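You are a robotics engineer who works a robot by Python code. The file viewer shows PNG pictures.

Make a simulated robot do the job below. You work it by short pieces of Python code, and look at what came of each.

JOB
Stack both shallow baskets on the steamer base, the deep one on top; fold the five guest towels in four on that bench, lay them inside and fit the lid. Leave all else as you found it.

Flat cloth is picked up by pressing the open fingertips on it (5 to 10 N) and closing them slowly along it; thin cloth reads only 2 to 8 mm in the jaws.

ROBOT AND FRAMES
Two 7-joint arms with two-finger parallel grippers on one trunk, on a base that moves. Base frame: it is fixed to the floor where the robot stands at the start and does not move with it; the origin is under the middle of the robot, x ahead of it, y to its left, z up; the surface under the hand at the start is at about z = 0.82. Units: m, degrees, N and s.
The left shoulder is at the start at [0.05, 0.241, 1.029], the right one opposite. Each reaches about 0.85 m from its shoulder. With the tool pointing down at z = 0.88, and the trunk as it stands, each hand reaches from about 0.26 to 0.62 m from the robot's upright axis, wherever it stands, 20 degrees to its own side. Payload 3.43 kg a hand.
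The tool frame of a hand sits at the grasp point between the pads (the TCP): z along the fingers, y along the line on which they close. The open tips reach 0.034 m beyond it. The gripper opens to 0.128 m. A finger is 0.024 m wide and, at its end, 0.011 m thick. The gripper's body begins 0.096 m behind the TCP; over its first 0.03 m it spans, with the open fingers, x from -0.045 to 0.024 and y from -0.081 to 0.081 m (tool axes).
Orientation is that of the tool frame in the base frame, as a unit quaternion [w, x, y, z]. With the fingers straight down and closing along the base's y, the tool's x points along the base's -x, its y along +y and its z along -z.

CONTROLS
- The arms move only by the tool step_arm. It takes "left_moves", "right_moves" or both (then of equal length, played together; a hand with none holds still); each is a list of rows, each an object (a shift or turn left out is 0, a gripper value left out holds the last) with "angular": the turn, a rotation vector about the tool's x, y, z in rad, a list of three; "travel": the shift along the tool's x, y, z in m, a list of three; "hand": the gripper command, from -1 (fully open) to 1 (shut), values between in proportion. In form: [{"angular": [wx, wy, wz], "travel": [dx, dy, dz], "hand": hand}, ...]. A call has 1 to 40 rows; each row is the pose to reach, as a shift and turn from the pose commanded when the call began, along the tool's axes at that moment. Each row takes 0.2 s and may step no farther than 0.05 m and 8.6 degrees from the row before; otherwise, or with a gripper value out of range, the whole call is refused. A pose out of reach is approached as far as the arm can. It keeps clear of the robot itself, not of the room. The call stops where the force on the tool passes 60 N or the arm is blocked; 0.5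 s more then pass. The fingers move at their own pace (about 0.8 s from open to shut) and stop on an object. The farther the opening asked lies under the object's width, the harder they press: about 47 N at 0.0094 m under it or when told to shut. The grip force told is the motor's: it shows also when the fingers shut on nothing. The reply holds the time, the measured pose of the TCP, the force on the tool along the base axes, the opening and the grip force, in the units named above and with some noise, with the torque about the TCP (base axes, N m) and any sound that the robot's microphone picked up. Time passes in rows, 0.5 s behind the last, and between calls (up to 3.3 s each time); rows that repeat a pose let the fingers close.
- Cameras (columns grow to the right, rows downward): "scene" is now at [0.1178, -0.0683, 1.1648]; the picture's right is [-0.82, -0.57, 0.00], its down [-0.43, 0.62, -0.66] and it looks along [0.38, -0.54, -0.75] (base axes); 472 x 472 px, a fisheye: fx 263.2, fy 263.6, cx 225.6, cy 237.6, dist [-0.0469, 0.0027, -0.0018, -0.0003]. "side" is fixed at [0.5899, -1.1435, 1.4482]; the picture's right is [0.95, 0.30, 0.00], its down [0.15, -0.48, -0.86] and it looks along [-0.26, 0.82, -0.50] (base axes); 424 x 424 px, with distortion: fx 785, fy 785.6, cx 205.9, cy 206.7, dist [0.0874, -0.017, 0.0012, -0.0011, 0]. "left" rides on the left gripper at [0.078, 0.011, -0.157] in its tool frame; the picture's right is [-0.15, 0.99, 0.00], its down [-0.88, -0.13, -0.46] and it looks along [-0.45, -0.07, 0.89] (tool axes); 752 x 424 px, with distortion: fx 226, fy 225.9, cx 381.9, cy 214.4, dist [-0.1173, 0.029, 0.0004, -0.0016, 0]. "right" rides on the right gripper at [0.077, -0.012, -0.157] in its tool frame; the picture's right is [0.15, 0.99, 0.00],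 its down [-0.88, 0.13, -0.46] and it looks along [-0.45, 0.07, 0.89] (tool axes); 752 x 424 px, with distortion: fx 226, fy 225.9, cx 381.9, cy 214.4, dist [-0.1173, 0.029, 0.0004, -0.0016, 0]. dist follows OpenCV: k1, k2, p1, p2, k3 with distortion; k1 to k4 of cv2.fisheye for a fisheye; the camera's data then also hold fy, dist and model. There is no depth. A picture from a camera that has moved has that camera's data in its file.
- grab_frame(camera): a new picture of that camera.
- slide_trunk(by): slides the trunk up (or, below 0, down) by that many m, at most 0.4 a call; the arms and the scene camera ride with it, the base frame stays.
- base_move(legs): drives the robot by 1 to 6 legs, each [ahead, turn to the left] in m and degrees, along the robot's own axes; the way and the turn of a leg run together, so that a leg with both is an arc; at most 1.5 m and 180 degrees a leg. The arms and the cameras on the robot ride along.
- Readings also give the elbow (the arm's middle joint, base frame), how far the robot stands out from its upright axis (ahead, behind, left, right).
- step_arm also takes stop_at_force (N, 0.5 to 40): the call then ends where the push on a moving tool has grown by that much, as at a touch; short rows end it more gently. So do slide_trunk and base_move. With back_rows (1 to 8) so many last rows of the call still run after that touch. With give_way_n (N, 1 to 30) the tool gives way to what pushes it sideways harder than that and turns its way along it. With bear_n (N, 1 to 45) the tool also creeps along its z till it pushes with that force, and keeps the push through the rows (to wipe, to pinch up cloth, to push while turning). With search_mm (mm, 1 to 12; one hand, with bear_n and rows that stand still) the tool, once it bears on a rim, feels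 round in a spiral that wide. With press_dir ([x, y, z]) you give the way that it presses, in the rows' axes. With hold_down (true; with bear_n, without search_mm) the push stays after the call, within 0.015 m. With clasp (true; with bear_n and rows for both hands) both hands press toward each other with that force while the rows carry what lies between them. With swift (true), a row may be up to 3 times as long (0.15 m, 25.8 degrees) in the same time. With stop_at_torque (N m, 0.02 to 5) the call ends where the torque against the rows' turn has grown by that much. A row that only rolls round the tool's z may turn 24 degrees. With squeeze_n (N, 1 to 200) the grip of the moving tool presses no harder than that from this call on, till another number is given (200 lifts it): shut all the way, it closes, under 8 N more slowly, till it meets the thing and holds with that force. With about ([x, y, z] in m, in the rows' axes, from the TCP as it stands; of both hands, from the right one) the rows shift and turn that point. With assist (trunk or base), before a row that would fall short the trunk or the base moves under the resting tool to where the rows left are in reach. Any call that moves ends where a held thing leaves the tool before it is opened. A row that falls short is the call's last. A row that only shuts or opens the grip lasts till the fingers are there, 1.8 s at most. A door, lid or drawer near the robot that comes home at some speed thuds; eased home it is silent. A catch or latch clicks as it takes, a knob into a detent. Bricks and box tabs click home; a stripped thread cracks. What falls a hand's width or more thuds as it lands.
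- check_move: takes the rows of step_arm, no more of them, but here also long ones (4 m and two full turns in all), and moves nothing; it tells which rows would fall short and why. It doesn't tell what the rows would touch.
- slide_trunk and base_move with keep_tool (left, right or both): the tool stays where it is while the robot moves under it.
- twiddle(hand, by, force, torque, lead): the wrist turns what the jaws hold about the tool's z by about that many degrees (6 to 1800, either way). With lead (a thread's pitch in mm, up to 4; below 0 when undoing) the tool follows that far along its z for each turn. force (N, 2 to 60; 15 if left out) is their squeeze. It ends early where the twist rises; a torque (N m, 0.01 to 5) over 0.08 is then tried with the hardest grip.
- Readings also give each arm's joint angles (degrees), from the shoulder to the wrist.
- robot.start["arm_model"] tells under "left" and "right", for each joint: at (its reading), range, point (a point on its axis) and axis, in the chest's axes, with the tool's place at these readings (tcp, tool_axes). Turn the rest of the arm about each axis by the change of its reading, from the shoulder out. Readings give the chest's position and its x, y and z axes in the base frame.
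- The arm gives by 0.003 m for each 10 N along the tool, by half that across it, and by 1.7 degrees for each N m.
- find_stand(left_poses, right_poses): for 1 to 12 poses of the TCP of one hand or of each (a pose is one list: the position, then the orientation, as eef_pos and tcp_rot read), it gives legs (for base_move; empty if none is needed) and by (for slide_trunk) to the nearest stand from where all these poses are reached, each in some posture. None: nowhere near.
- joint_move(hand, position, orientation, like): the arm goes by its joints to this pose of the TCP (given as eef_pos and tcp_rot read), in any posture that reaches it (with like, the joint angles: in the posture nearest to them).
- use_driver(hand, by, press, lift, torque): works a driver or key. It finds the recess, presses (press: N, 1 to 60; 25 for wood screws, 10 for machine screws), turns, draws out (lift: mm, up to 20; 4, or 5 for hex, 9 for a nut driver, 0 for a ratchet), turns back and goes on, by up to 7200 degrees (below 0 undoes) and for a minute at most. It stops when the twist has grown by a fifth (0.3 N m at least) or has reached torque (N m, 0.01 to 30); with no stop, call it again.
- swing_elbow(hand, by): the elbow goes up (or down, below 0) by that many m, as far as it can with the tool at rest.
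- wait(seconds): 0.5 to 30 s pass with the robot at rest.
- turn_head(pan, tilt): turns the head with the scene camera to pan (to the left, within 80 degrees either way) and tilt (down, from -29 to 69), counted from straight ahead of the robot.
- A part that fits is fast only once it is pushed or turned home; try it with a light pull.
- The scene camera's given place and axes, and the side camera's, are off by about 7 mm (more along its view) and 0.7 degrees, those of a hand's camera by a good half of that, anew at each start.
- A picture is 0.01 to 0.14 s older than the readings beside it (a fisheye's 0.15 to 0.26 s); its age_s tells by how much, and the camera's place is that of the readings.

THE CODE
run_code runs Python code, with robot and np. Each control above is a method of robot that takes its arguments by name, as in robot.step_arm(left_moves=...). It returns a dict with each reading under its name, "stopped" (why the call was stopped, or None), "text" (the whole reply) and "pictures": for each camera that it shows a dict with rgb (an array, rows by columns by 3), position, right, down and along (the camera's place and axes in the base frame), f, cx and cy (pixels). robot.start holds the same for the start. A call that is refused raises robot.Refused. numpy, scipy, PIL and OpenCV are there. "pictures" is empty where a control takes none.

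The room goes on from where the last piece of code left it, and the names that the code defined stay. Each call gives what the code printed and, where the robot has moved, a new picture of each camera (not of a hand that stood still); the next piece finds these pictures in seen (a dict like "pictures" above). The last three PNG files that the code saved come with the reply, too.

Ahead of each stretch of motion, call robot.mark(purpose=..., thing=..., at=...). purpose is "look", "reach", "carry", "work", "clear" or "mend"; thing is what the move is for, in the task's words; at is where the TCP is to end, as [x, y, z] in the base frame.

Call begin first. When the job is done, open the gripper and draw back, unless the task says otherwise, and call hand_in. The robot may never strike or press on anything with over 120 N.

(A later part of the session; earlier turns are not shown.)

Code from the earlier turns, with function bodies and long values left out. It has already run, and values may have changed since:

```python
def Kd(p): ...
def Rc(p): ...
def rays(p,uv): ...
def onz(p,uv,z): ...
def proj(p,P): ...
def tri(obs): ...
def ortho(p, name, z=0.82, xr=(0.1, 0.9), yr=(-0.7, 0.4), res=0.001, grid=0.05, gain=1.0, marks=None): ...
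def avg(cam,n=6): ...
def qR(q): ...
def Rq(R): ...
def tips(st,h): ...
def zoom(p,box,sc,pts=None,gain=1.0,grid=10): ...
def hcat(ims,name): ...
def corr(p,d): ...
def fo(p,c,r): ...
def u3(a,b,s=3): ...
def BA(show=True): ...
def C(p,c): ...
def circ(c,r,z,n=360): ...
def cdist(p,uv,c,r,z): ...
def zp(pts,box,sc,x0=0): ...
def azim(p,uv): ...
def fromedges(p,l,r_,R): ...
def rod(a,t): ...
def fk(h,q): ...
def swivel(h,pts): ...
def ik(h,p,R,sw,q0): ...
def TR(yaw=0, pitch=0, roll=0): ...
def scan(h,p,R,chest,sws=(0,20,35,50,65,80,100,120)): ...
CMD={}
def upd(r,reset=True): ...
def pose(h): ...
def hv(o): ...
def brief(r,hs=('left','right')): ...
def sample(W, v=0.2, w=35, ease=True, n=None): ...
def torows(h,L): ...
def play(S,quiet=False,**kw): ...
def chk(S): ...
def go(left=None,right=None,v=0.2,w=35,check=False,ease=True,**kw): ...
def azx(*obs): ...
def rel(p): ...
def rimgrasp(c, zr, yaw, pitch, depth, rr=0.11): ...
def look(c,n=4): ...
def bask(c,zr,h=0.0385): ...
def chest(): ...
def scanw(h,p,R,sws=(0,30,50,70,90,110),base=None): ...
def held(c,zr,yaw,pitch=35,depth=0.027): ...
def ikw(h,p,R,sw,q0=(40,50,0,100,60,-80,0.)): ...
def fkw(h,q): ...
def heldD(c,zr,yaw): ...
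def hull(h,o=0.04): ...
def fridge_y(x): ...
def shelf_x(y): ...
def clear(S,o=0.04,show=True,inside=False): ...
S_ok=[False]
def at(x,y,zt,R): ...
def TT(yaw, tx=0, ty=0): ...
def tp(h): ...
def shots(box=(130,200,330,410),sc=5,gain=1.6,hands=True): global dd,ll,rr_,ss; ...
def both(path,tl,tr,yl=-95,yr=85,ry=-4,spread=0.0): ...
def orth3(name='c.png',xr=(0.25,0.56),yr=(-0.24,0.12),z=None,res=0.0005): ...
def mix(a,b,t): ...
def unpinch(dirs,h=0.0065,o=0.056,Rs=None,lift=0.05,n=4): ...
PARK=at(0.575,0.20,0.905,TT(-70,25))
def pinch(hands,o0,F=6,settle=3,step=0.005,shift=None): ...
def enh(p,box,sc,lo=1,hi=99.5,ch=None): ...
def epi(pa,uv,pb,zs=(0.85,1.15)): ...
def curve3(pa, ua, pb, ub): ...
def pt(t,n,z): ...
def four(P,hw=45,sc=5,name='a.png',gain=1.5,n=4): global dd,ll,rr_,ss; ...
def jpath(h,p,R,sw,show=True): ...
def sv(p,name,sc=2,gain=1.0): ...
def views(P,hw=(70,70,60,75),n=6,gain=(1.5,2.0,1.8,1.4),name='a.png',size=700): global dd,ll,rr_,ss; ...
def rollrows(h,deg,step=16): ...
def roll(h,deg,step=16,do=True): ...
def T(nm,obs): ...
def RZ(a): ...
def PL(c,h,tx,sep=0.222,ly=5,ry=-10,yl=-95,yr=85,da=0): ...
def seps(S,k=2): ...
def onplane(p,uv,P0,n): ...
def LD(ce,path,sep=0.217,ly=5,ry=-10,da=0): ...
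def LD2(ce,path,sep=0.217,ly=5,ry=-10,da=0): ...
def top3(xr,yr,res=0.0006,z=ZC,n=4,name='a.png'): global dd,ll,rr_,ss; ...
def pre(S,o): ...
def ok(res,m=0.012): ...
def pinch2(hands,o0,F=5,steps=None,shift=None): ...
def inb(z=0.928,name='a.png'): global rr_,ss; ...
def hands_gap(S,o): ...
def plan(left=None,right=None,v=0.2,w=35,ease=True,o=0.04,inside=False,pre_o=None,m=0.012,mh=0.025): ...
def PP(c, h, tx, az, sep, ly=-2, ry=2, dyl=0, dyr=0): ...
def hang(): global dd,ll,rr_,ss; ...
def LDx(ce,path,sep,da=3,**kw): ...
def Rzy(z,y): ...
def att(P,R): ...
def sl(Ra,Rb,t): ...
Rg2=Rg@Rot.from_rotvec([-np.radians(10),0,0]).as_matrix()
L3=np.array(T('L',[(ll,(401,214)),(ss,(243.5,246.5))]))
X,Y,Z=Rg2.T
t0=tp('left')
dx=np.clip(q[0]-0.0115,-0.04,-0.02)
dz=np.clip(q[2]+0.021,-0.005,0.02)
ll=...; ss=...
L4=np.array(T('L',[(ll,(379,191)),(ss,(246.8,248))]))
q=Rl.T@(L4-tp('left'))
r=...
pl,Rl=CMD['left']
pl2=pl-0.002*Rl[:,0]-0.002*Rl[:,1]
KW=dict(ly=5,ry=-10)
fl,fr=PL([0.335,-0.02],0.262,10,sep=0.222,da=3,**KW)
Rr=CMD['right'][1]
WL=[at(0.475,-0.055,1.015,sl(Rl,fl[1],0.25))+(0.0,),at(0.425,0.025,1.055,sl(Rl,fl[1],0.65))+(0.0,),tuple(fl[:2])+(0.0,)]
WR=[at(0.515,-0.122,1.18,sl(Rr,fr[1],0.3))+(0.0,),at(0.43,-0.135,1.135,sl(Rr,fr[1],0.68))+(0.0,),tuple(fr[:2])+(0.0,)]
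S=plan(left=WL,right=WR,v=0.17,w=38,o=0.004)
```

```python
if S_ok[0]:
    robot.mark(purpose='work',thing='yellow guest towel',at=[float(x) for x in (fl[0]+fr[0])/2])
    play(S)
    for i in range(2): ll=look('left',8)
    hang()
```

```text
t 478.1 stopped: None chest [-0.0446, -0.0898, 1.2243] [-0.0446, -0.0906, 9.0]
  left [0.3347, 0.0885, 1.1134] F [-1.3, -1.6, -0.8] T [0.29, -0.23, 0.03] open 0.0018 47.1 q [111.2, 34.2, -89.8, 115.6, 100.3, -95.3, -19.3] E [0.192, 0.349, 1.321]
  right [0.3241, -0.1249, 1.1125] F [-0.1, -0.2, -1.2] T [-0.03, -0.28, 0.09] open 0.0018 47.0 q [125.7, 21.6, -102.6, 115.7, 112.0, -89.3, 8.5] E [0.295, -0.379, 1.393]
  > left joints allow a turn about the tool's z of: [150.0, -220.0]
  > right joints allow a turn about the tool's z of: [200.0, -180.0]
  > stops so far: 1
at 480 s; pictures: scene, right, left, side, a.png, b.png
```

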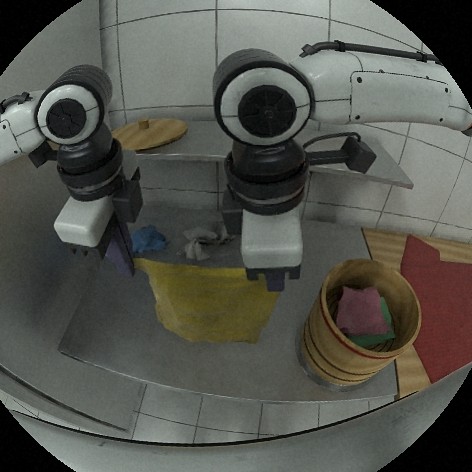

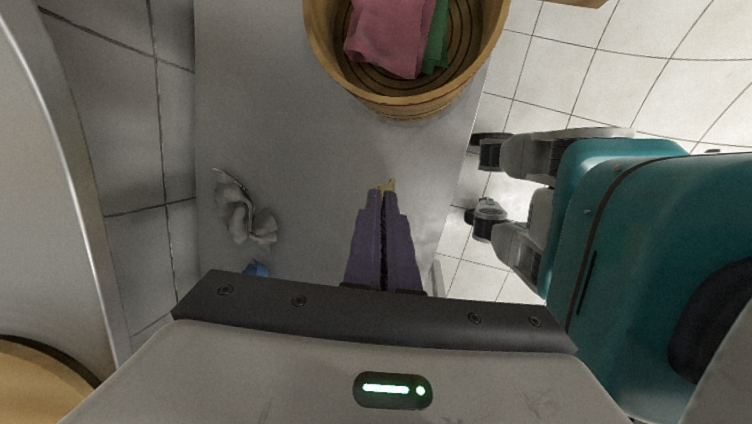

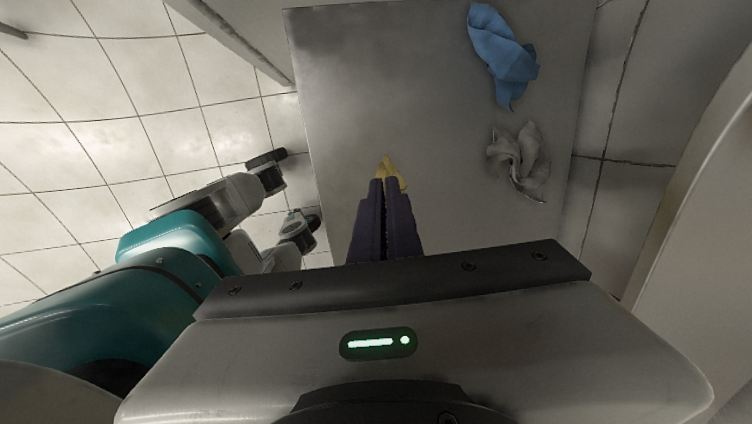

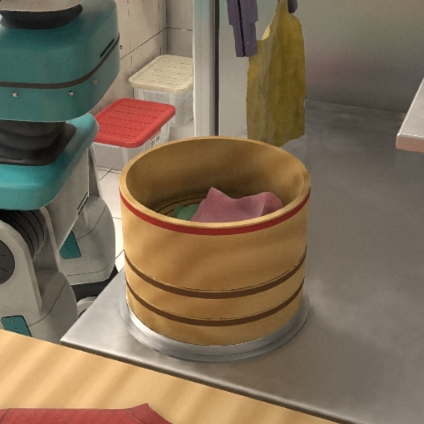

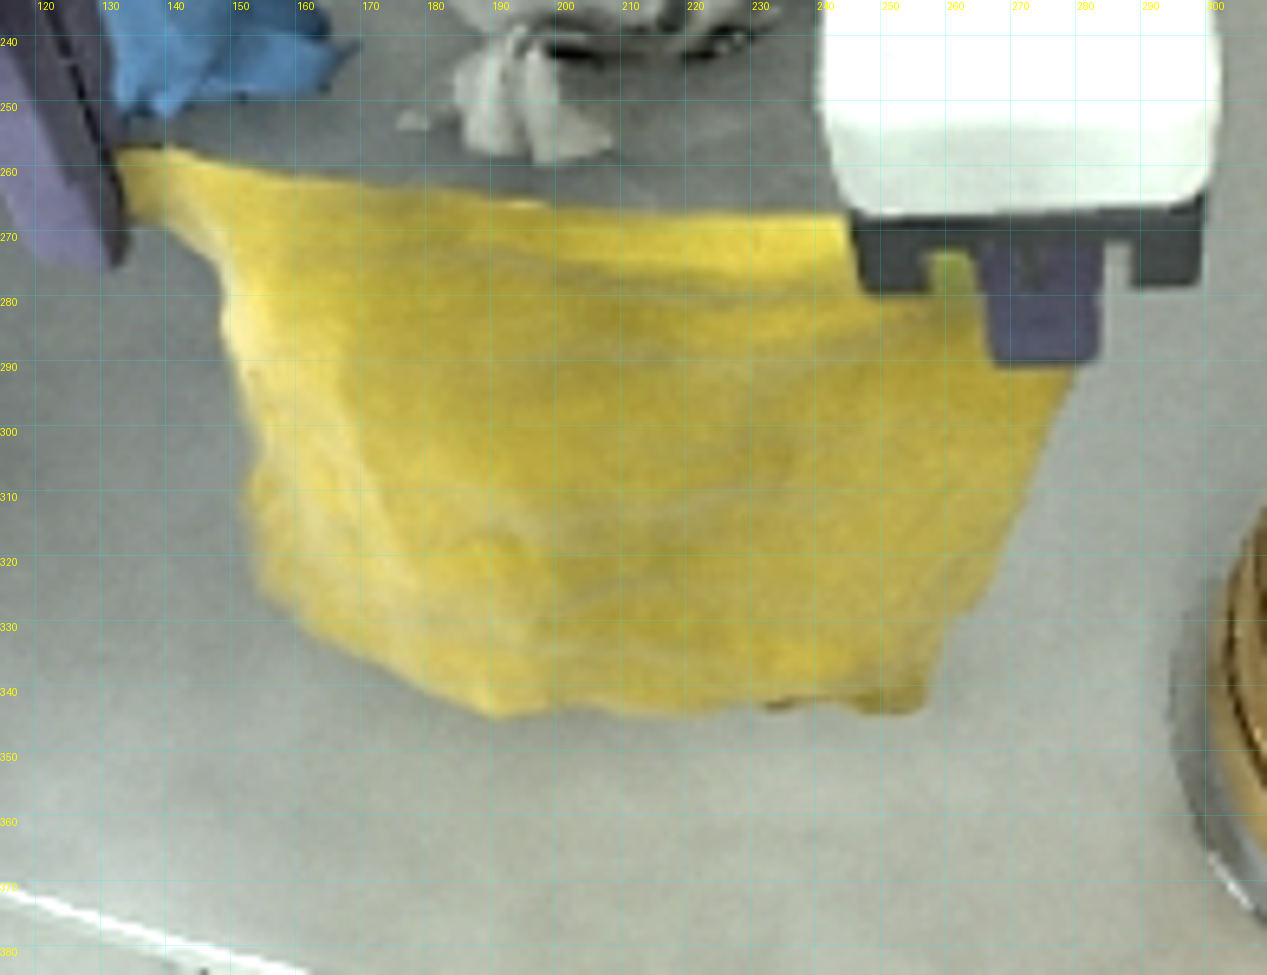

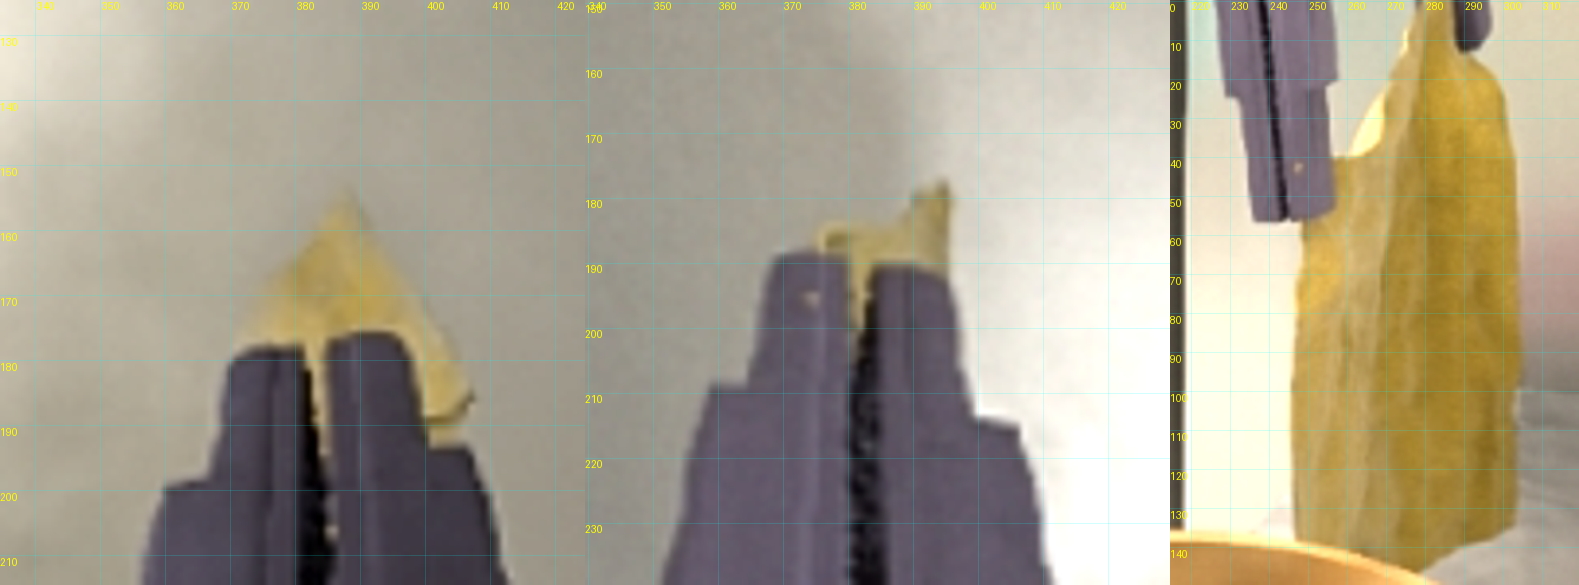

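```python
dd=look('side',6); ss=look('scene',12)
hcat([zoom(ss,(115,240,215,355),8,gain=2.0),zoom(dd,(235,0,320,150),6.1,gain=1.6)],'a.png')
print(tp('left'),tp('right'))
r=curve3(ss,[(134,268),(141,270),(147,275),(149,285),(152,295),(154,304),(153,312),(154,324)],dd,[(288,12),(294,15),(299,22),(301,40),(303,60),(304,80),(304,98),(303,134)])
print(r)
```

```text
[0.3403981  0.09146595 1.08001236] [ 0.33001594 -0.13081907  1.079546  ]
[[3.4370e-01 8.2700e-02 1.0788e+00 0.0000e+00]
 [3.6450e-01 8.4000e-02 1.0500e+00 0.0000e+00]
 [3.6890e-01 7.8300e-02 1.0321e+00 1.0000e-04]
 [3.7280e-01 8.3400e-02 9.9810e-01 1.0000e-04]
 [3.7600e-01 8.6500e-02 9.6120e-01 0.0000e+00]
 [3.7720e-01 9.0400e-02 9.2590e-01 1.0000e-04]
 [3.7640e-01 9.9900e-02 8.9360e-01 0.0000e+00]
 [3.7220e-01 1.0730e-01 8.5430e-01 4.8000e-03]]
at 481 s; pictures: a.png
```

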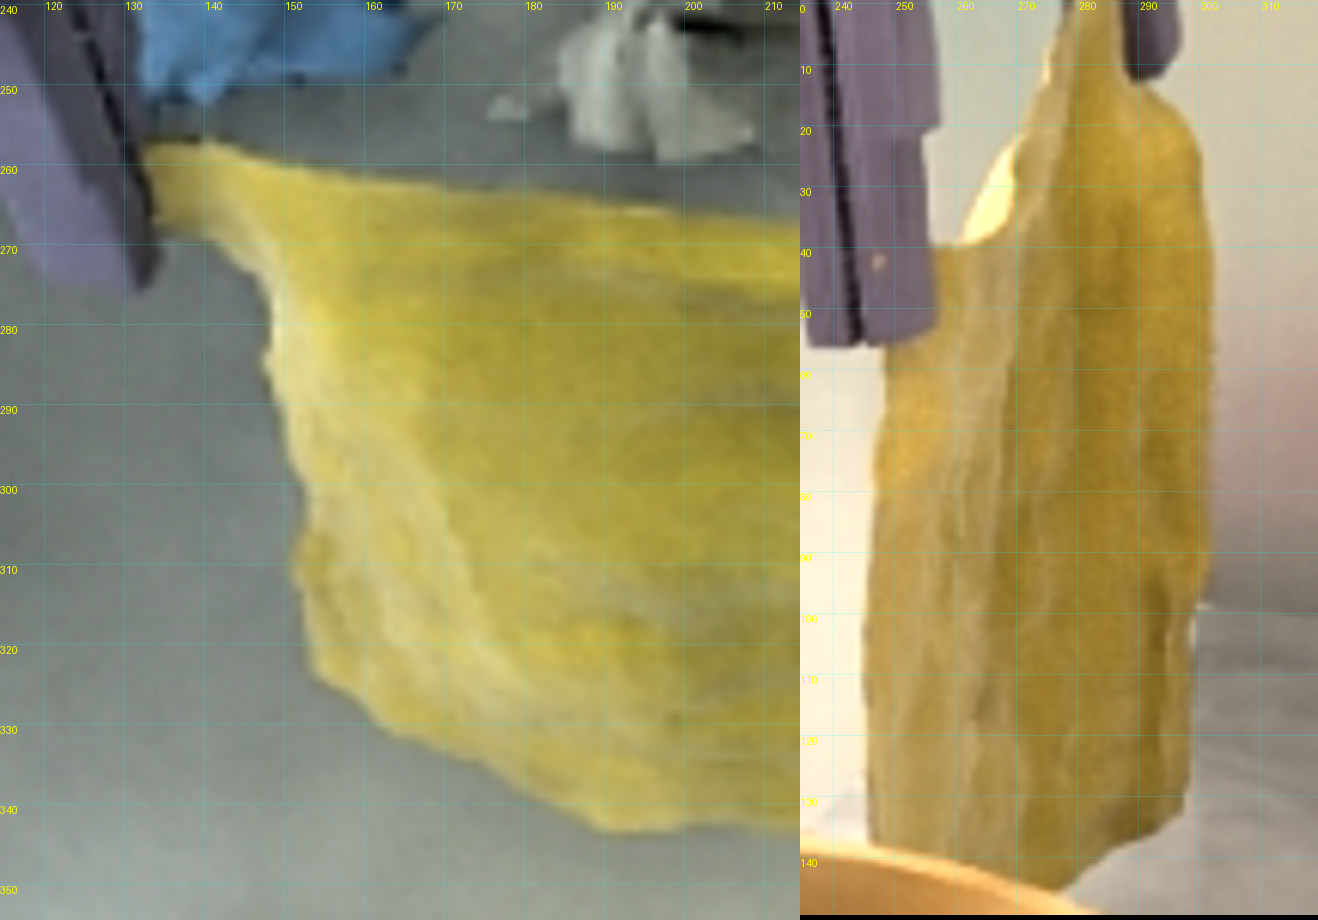

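```python
KW=dict(ly=15,ry=-5,yl=-80); sep=0.226
WL,WR=LDx([0.345,-0.018],[(-0.012,0.256,9)],sep,**KW)
WL=[tuple(w[:2])+(0.0,) for w in WL]; WR=[tuple(w[:2])+(0.0,) for w in WR]
S=plan(left=WL,right=WR,v=0.06,w=22,o=0.004)
seps(S,1)
if S_ok[0]:
    play(S)
    ll=look('left',8)
    hang()
```

```text
clear: {'l.elbowworst': '0.013@1'} hands 0.035@5
check: 5 rows; every row is in reach
[0.22, 0.221, 0.221, 0.222, 0.223]
t 481.9 stopped: None chest [-0.0445, -0.0897, 1.2243] [-0.0446, -0.0906, 9.0]
  left [0.3334, 0.0877, 1.1064] F [-0.6, -0.8, 1.1] T [0.19, 0.08, -0.11] open 0.0018 46.7 q [113.0, 26.7, -93.9, 113.3, 99.3, -100.4, -1.2] E [0.212, 0.315, 1.335]
  right [0.323, -0.1269, 1.1077] F [1.0, 0.7, -1.4] T [0.08, -0.02, 0.12] open 0.0018 46.7 q [125.1, 26.0, -102.6, 118.5, 111.3, -85.3, 7.6] E [0.293, -0.403, 1.386]
  > left joints allow a turn about the tool's z of: [170.0, -200.0]
  > right joints allow a turn about the tool's z of: [200.0, -180.0]
  > stops so far: 1
at 482 s; pictures: scene, right, left, side, a.png, b.png
```

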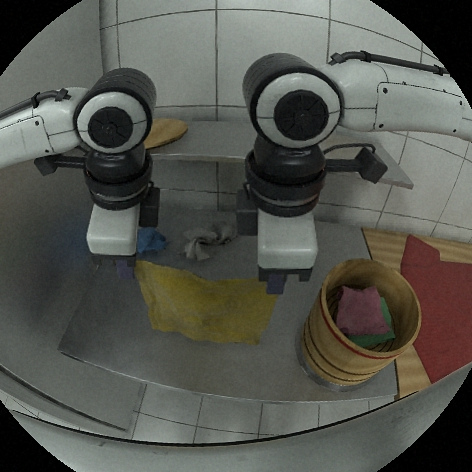

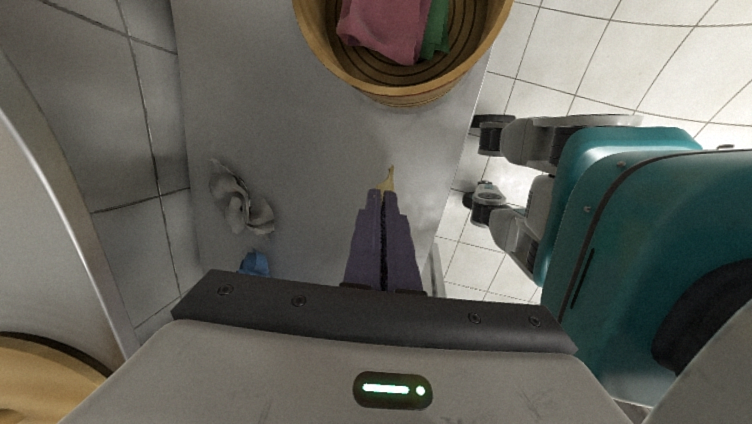

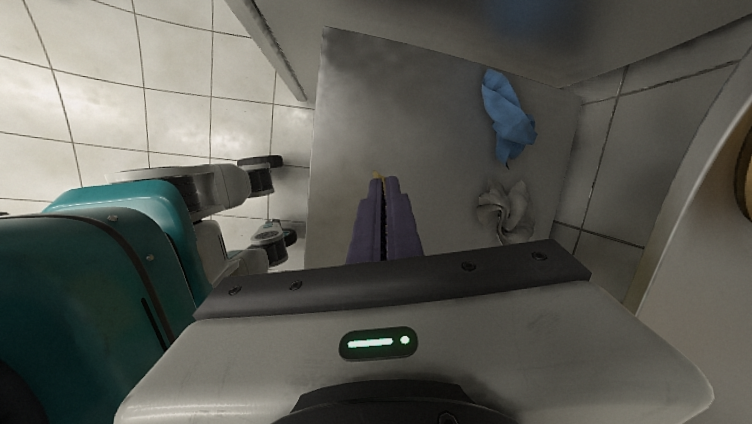

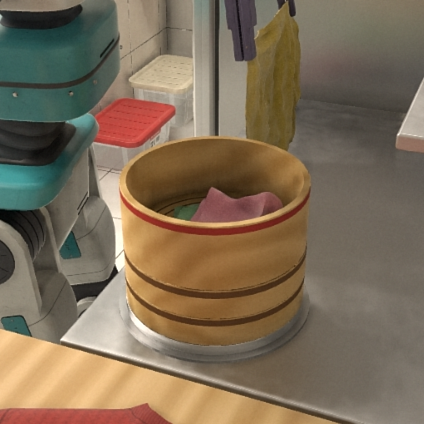

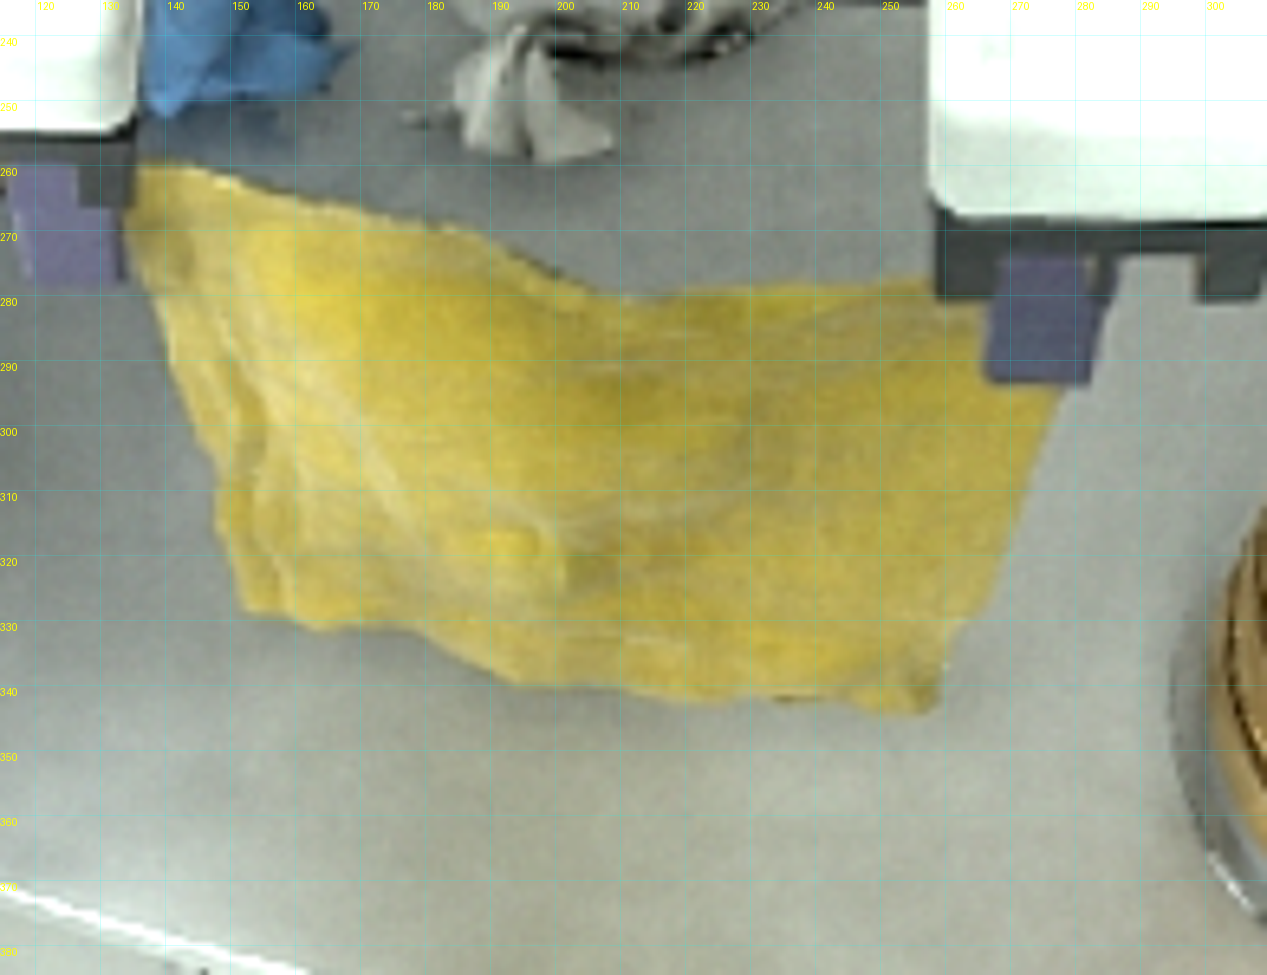

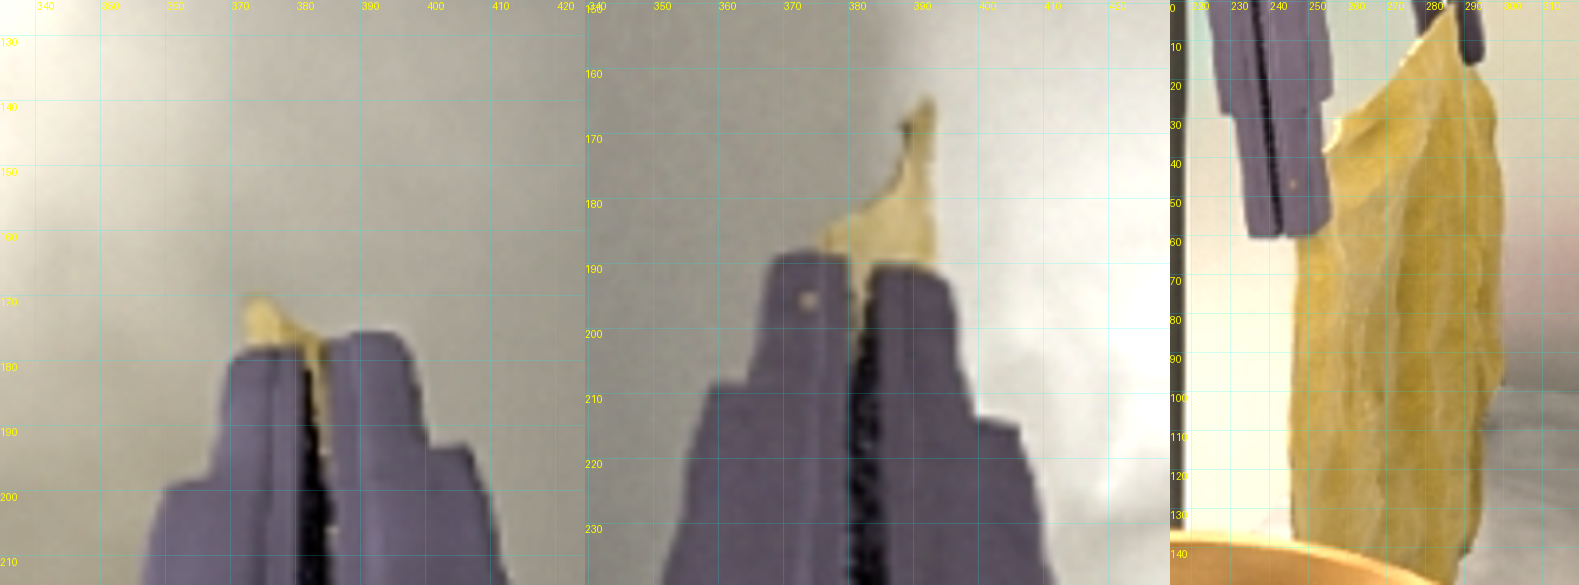

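```python
sep=0.234
WL,WR=LDx([0.345,-0.018],[(-0.012,0.25,9),(0.05,0.21,8),(0.10,0.16,8),(0.152,0.097,8)],sep,**KW)
WL=[tuple(w[:2])+(0.0,) for w in WL]; WR=[tuple(w[:2])+(0.0,) for w in WR]
S=plan(left=WL,right=WR,v=[0.05,0.25,0.22,0.15],o=0.004)
seps(S,1)
if S_ok[0]:
    robot.mark(purpose='work',thing='yellow guest towel',at=[float(x) for x in (WL[-1][0]+WR[-1][0])/2])
    play(S)
    top3((0.26,0.56),(-0.20,0.16))
```

```text
clear: {'l.shelf': '0.056@10', 'l.elbowworst': '0.037@1', 'r.shelf': '0.049@10'} hands 0.041@1
check: 10 rows; every row is in reach
[0.229, 0.231, 0.231, 0.231, 0.231, 0.231, 0.231, 0.231, 0.231, 0.231]
t 484.8 stopped: None chest [-0.0447, -0.0899, 1.2231] [-0.0446, -0.0906, 9.0]
  left [0.4969, 0.085, 0.9461] F [-1.9, -1.5, 1.6] T [0.14, -0.16, -0.13] open 0.0018 47.3 q [93.7, 10.8, -105.8, 72.3, 82.8, -84.0, -23.2] E [0.267, 0.241, 1.238]
  right [0.4875, -0.1367, 0.9481] F [-1.1, 1.2, -1.1] T [-0.16, -0.45, 0.32] open 0.0018 47.3 q [103.1, 21.9, -116.2, 89.2, 93.2, -71.9, -14.4] E [0.341, -0.376, 1.281]
  > left joints allow a turn about the tool's z of: [140.0, -200.0]
  > right joints allow a turn about the tool's z of: [190.0, -150.0]
  > stops so far: 1
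at 485 s; pictures: scene, right, left, side, a.png
```

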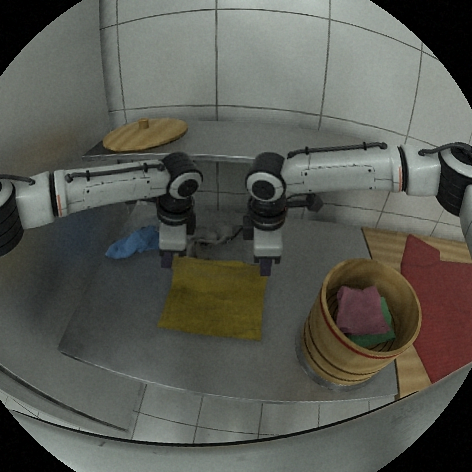

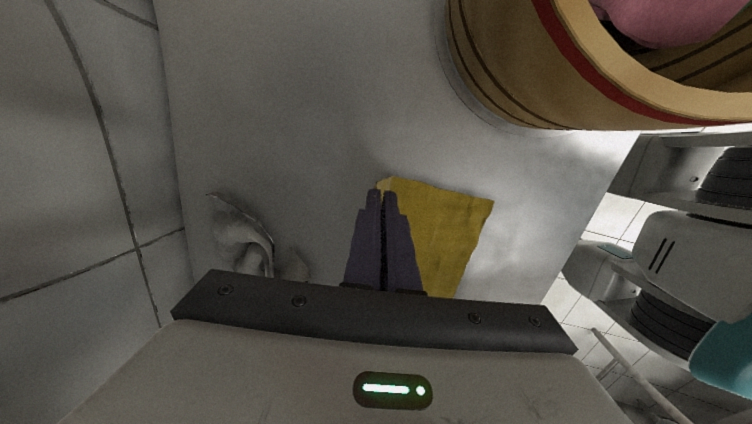

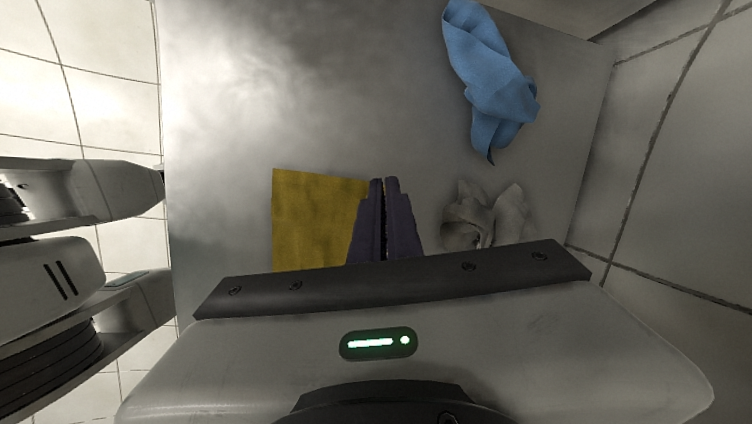

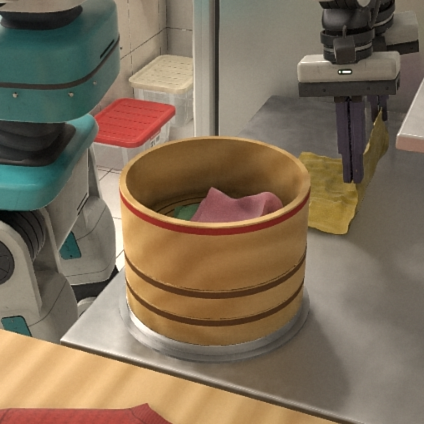

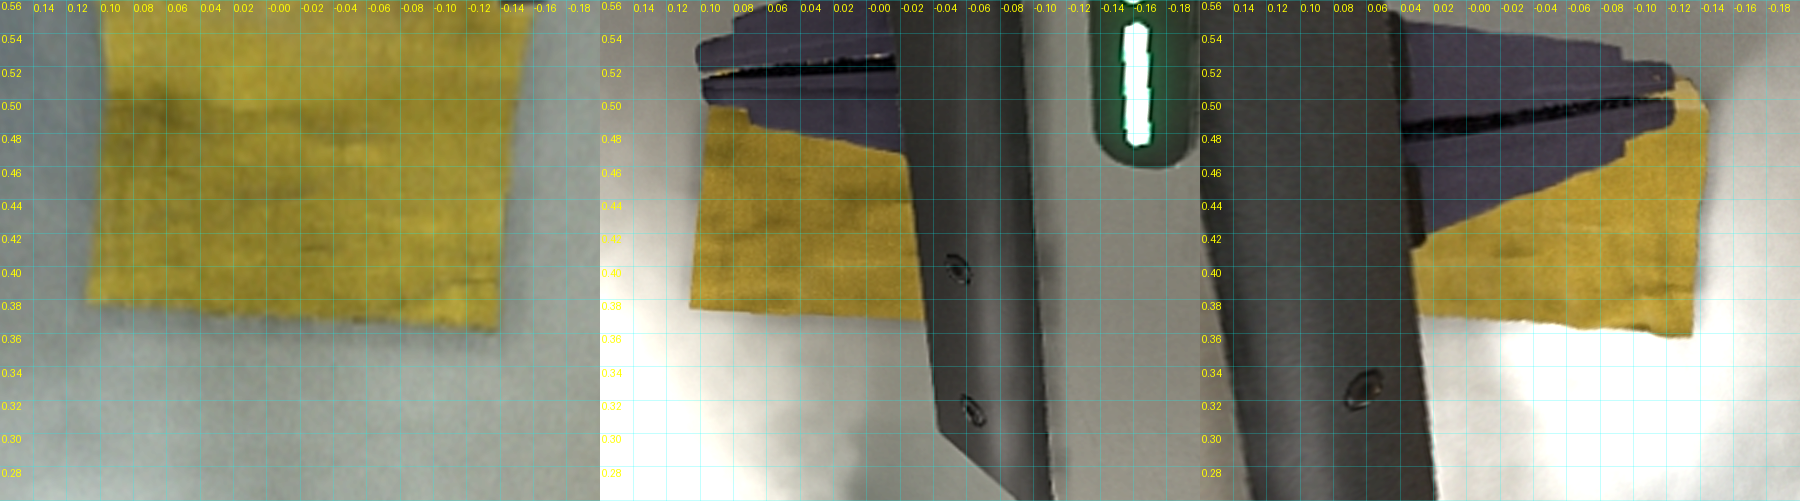

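```python
ce=[0.3665,-0.015]; da=1.0
WL,WR=LDx(ce,[(0.10,0.078,14),(0.052,0.042,23),(0.026,0.018,28)],sep,da=da,**KW)
WL=[tuple(w[:2])+(0.0,) for w in WL]; WR=[tuple(w[:2])+(0.0,) for w in WR]
S=plan(left=WL,right=WR,v=0.11,o=0.004,m=0.004)
seps(S,1)
if S_ok[0]:
    robot.mark(purpose='work',thing='yellow guest towel',at=[float(x) for x in (WL[-1][0]+WR[-1][0])/2])
    play(S)
    top3((0.30,0.56),(-0.19,0.15))
```

```text
clear: {'l.tips': '0.011@8', 'l.elbowworst': '0.036@8', 'r.stack': '0.017@8', 'r.tips': '0.012@8'} hands 0.042@1
check: 8 rows; every row is in reach
[0.231, 0.231, 0.231, 0.231, 0.231, 0.231, 0.231, 0.231]
t 486.9 stopped: None chest [-0.0445, -0.0897, 1.224] [-0.0446, -0.0906, 9.0]
  left [0.3852, 0.0919, 0.8647] F [-1.0, -0.9, 0.8] T [0.17, -0.01, -0.11] open 0.0018 46.3 q [88.2, 22.0, -119.3, 113.6, 46.9, -79.5, 17.1] E [0.244, 0.299, 1.205]
  right [0.3676, -0.1295, 0.8657] F [-0.3, -0.9, -2.4] T [0.22, -0.43, 0.26] open 0.0018 46.6 q [96.6, 14.4, -128.1, 120.6, 52.3, -74.9, 41.0] E [0.35, -0.337, 1.247]
  > left joints allow a turn about the tool's z of: [210.0, -230.0]
  > right joints allow a turn about the tool's z of: [220.0, -230.0]
  > stops so far: 1
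at 487 s; pictures: scene, right, left, side, a.png
```

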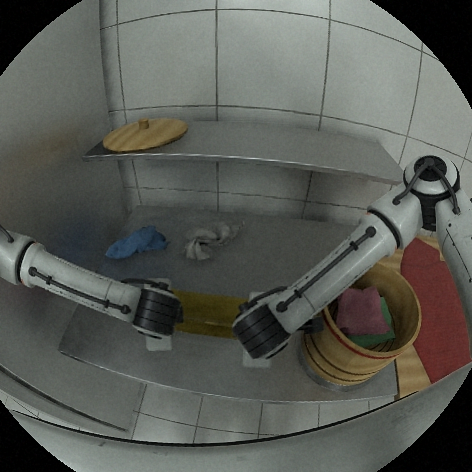

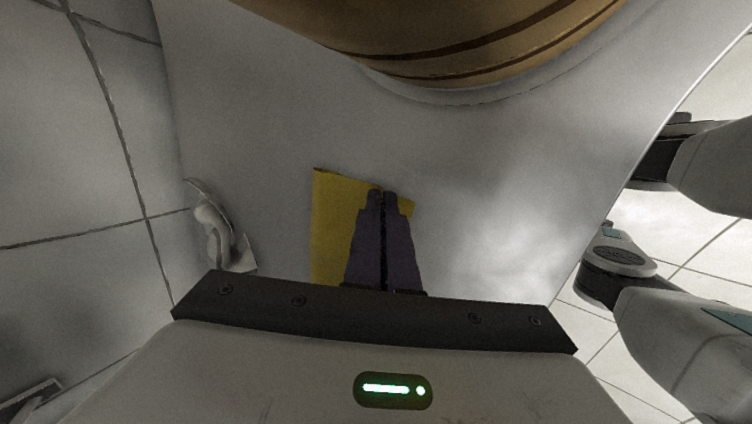

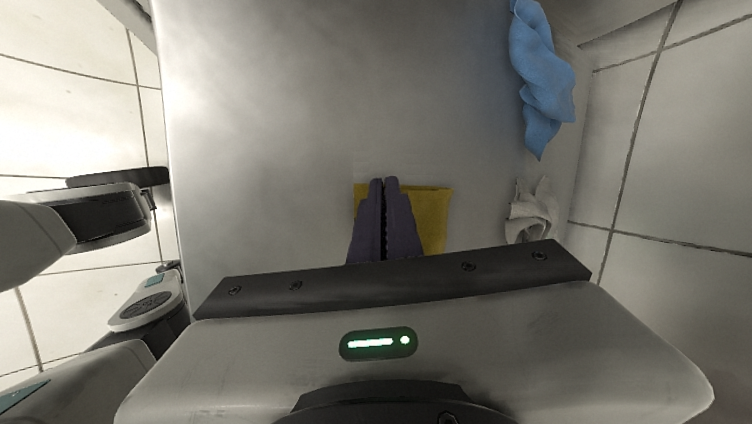

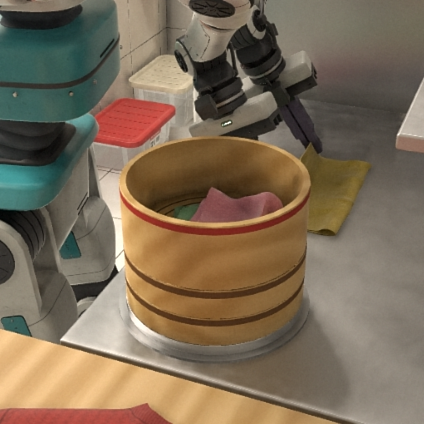

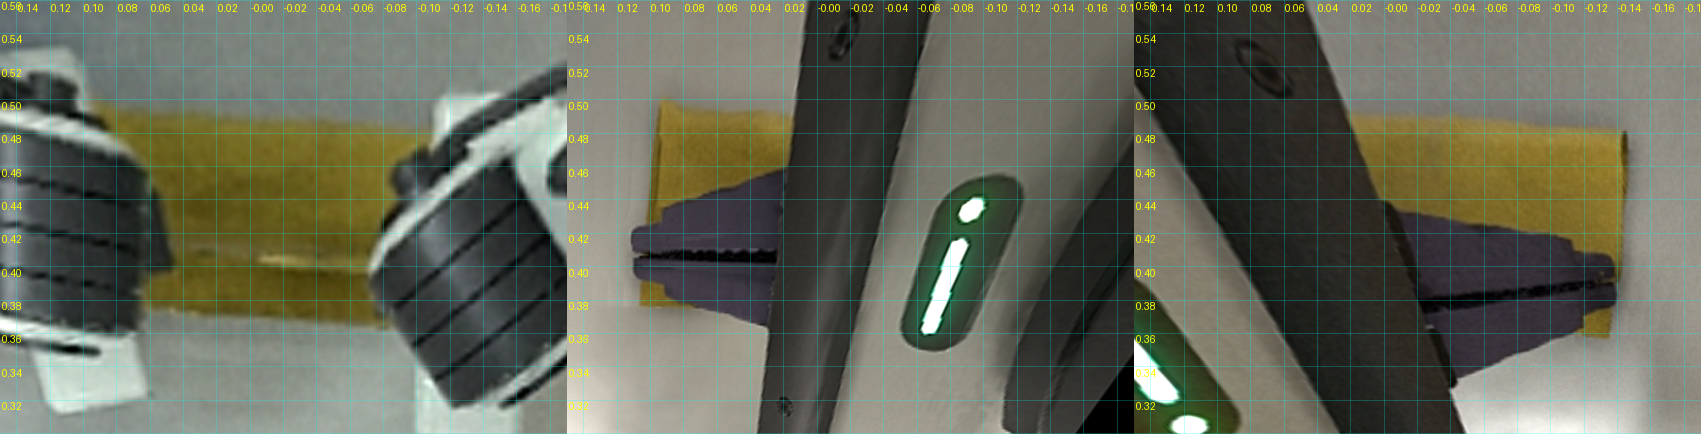

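```python
WL,WR=LDx(ce,[(0.0,0.02,24),(-0.002,0.05,18)],sep,da=da,**KW)
WL=[tuple(w[:2])+(0.03,) for w in WL]; WR=[tuple(w[:2])+(0.03,) for w in WR]
S=plan(left=WL,right=WR,v=0.09,o=0.03,m=0.003,pre_o=0.03)
if S_ok[0]:
    robot.mark(purpose='clear',thing='yellow guest towel',at=[float(x) for x in (WL[-1][0]+WR[-1][0])/2])
    play(S)
    top3((0.30,0.56),(-0.19,0.15))
```

```text
clear: {'l.tips': '0.003@1', 'l.elbowworst': '0.032@3', 'r.stack': '0.017@1', 'r.tips': '0.005@1'} hands 0.044@6
check: 6 rows; every row is in reach
t 489.1 stopped: None chest [-0.0445, -0.0898, 1.2252] [-0.0446, -0.0906, 9.0]
  left [0.3629, 0.0943, 0.8992] F [-2.8, -1.2, -0.3] T [0.28, -0.36, -0.19] open 0.0299 0.1 q [93.3, 23.8, -114.8, 114.8, 63.3, -81.3, 9.1] E [0.241, 0.307, 1.234]
  right [0.3447, -0.1284, 0.9003] F [-0.5, -1.4, -2.5] T [0.38, -0.5, -0.13] open 0.0299 0.1 q [101.7, 18.4, -122.2, 122.3, 68.4, -71.9, 31.1] E [0.345, -0.358, 1.275]
  > left joints allow a turn about the tool's z of: [190.0, -190.0]
  > right joints allow a turn about the tool's z of: [170.0, -210.0]
  > stops so far: 1
at 489 s; pictures: scene, right, left, side, a.png
```

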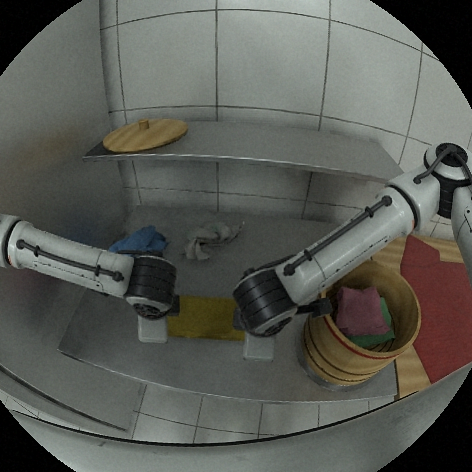

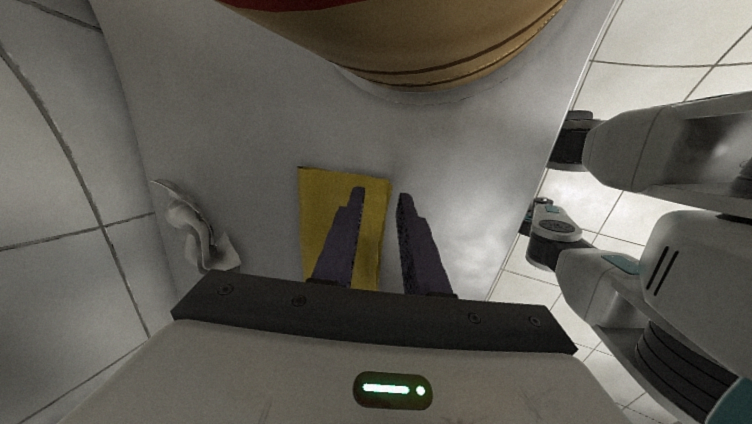

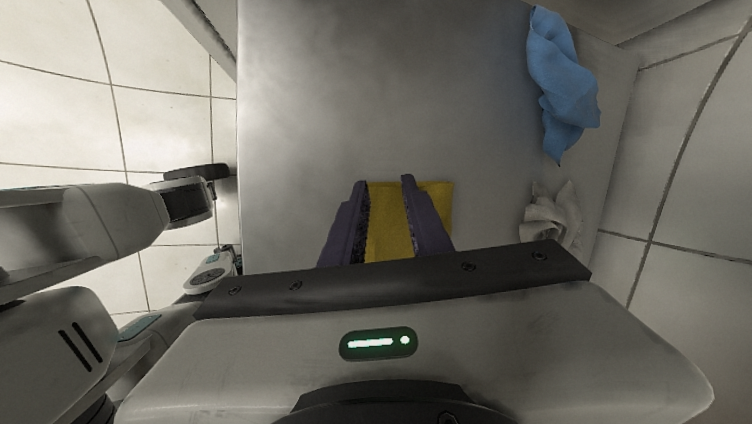

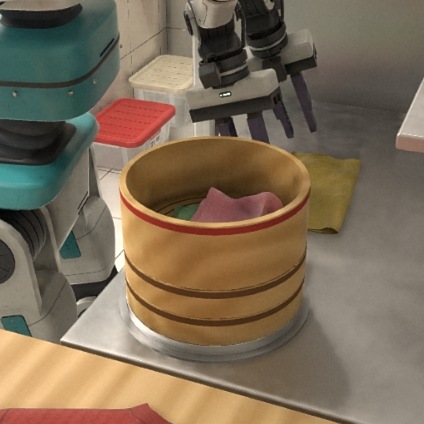

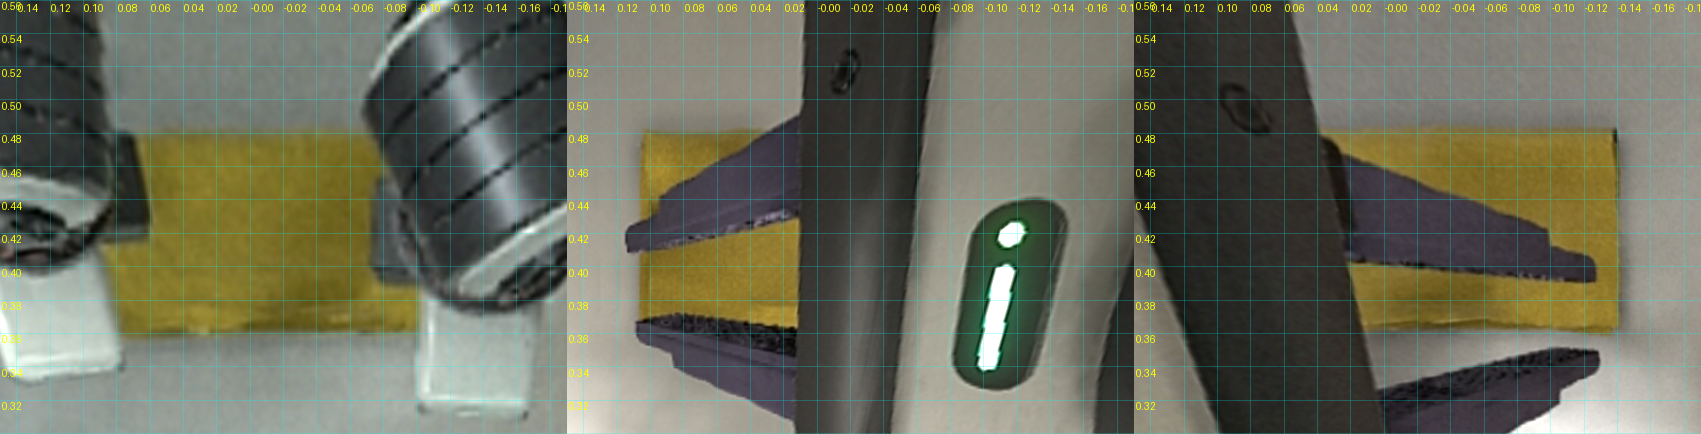

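```python
pl,Rl=CMD['left']; pr,Rr=CMD['right']
WL=[at(0.44,0.135,0.905,sl(Rl,PARK[1],0.4))+(0.03,), tuple(PARK[:2])+(0.03,)]
WR=[at(0.385,-0.075,0.895,TT(45,9,-2))+(0.05,), at(0.421,-0.018,0.872,TR(0,0))+(0.074,)]
S=plan(left=WL,right=WR,v=0.16,w=42,o=0.07)
if S_ok[0]:
    robot.mark(purpose='reach',thing='yellow guest towel',at=[0.421,-0.018,0.8575])
    play(S)
    top3((0.32,0.52),(-0.18,0.14),res=0.0005)
```

```text
clear: {'l.shelf': '0.054@12', 'l.tips': '0.045@1', 'l.elbowworst': '-0.003@8', 'r.stack': '0.058@1', 'r.tips': '0.044@1'} hands 0.042@1
check: 12 rows; every row is in reach
TOO NEAR {('left', 'elbowworst'): (np.float64(-0.0028337608422278615), 8)}
NOT OK
at 489 s; pictures: scene, side
```

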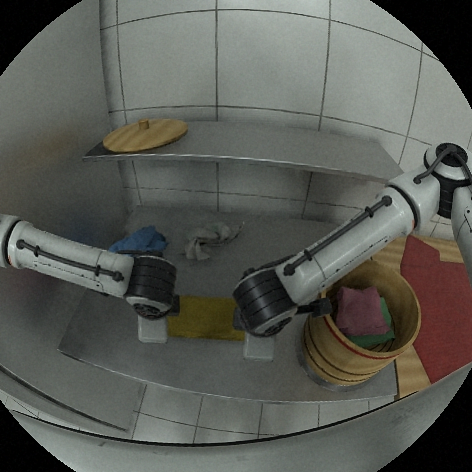

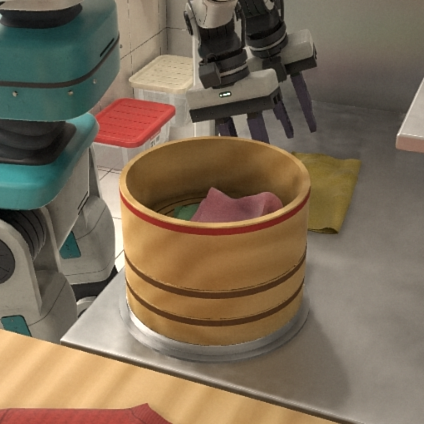

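```python
WL=[at(0.47,0.135,0.905,sl(Rl,PARK[1],0.45))+(0.03,), tuple(PARK[:2])+(0.03,)]
S=plan(left=WL,right=WR,v=0.16,w=42,o=0.07)
if S_ok[0]:
    robot.mark(purpose='reach',thing='yellow guest towel',at=[0.421,-0.018,0.8575])
    play(S)
    top3((0.32,0.52),(-0.18,0.14),res=0.0005)
```

```text
clear: {'l.shelf': '0.054@12', 'l.tips': '0.045@1', 'l.elbowworst': '0.008@9', 'r.stack': '0.058@1', 'r.tips': '0.044@1'} hands 0.044@1
check: 12 rows; every row is in reach
t 492.1 stopped: None chest [-0.0446, -0.0898, 1.2245] [-0.0446, -0.0906, 9.0]
  left [0.5612, 0.2002, 0.9346] F [-1.7, -0.7, 1.0] T [0.23, -0.12, -0.02] open 0.0299 0.1 q [89.9, 33.7, -104.0, 77.3, 76.6, -56.7, -28.6] E [0.212, 0.35, 1.219]
  right [0.42, -0.0176, 0.906] F [0.5, 0.5, -0.5] T [-0.26, -0.18, 0.26] open 0.0738 0.1 q [91.2, 7.8, -107.1, 80.0, 94.4, -73.6, 79.8] E [0.351, -0.298, 1.225]
  > left joints allow a turn about the tool's z of: [140.0, -210.0]
  > right joints allow a turn about the tool's z of: [90.0, -250.0]
  > stops so far: 1
at 492 s; pictures: scene, right, left, side, a.png
```

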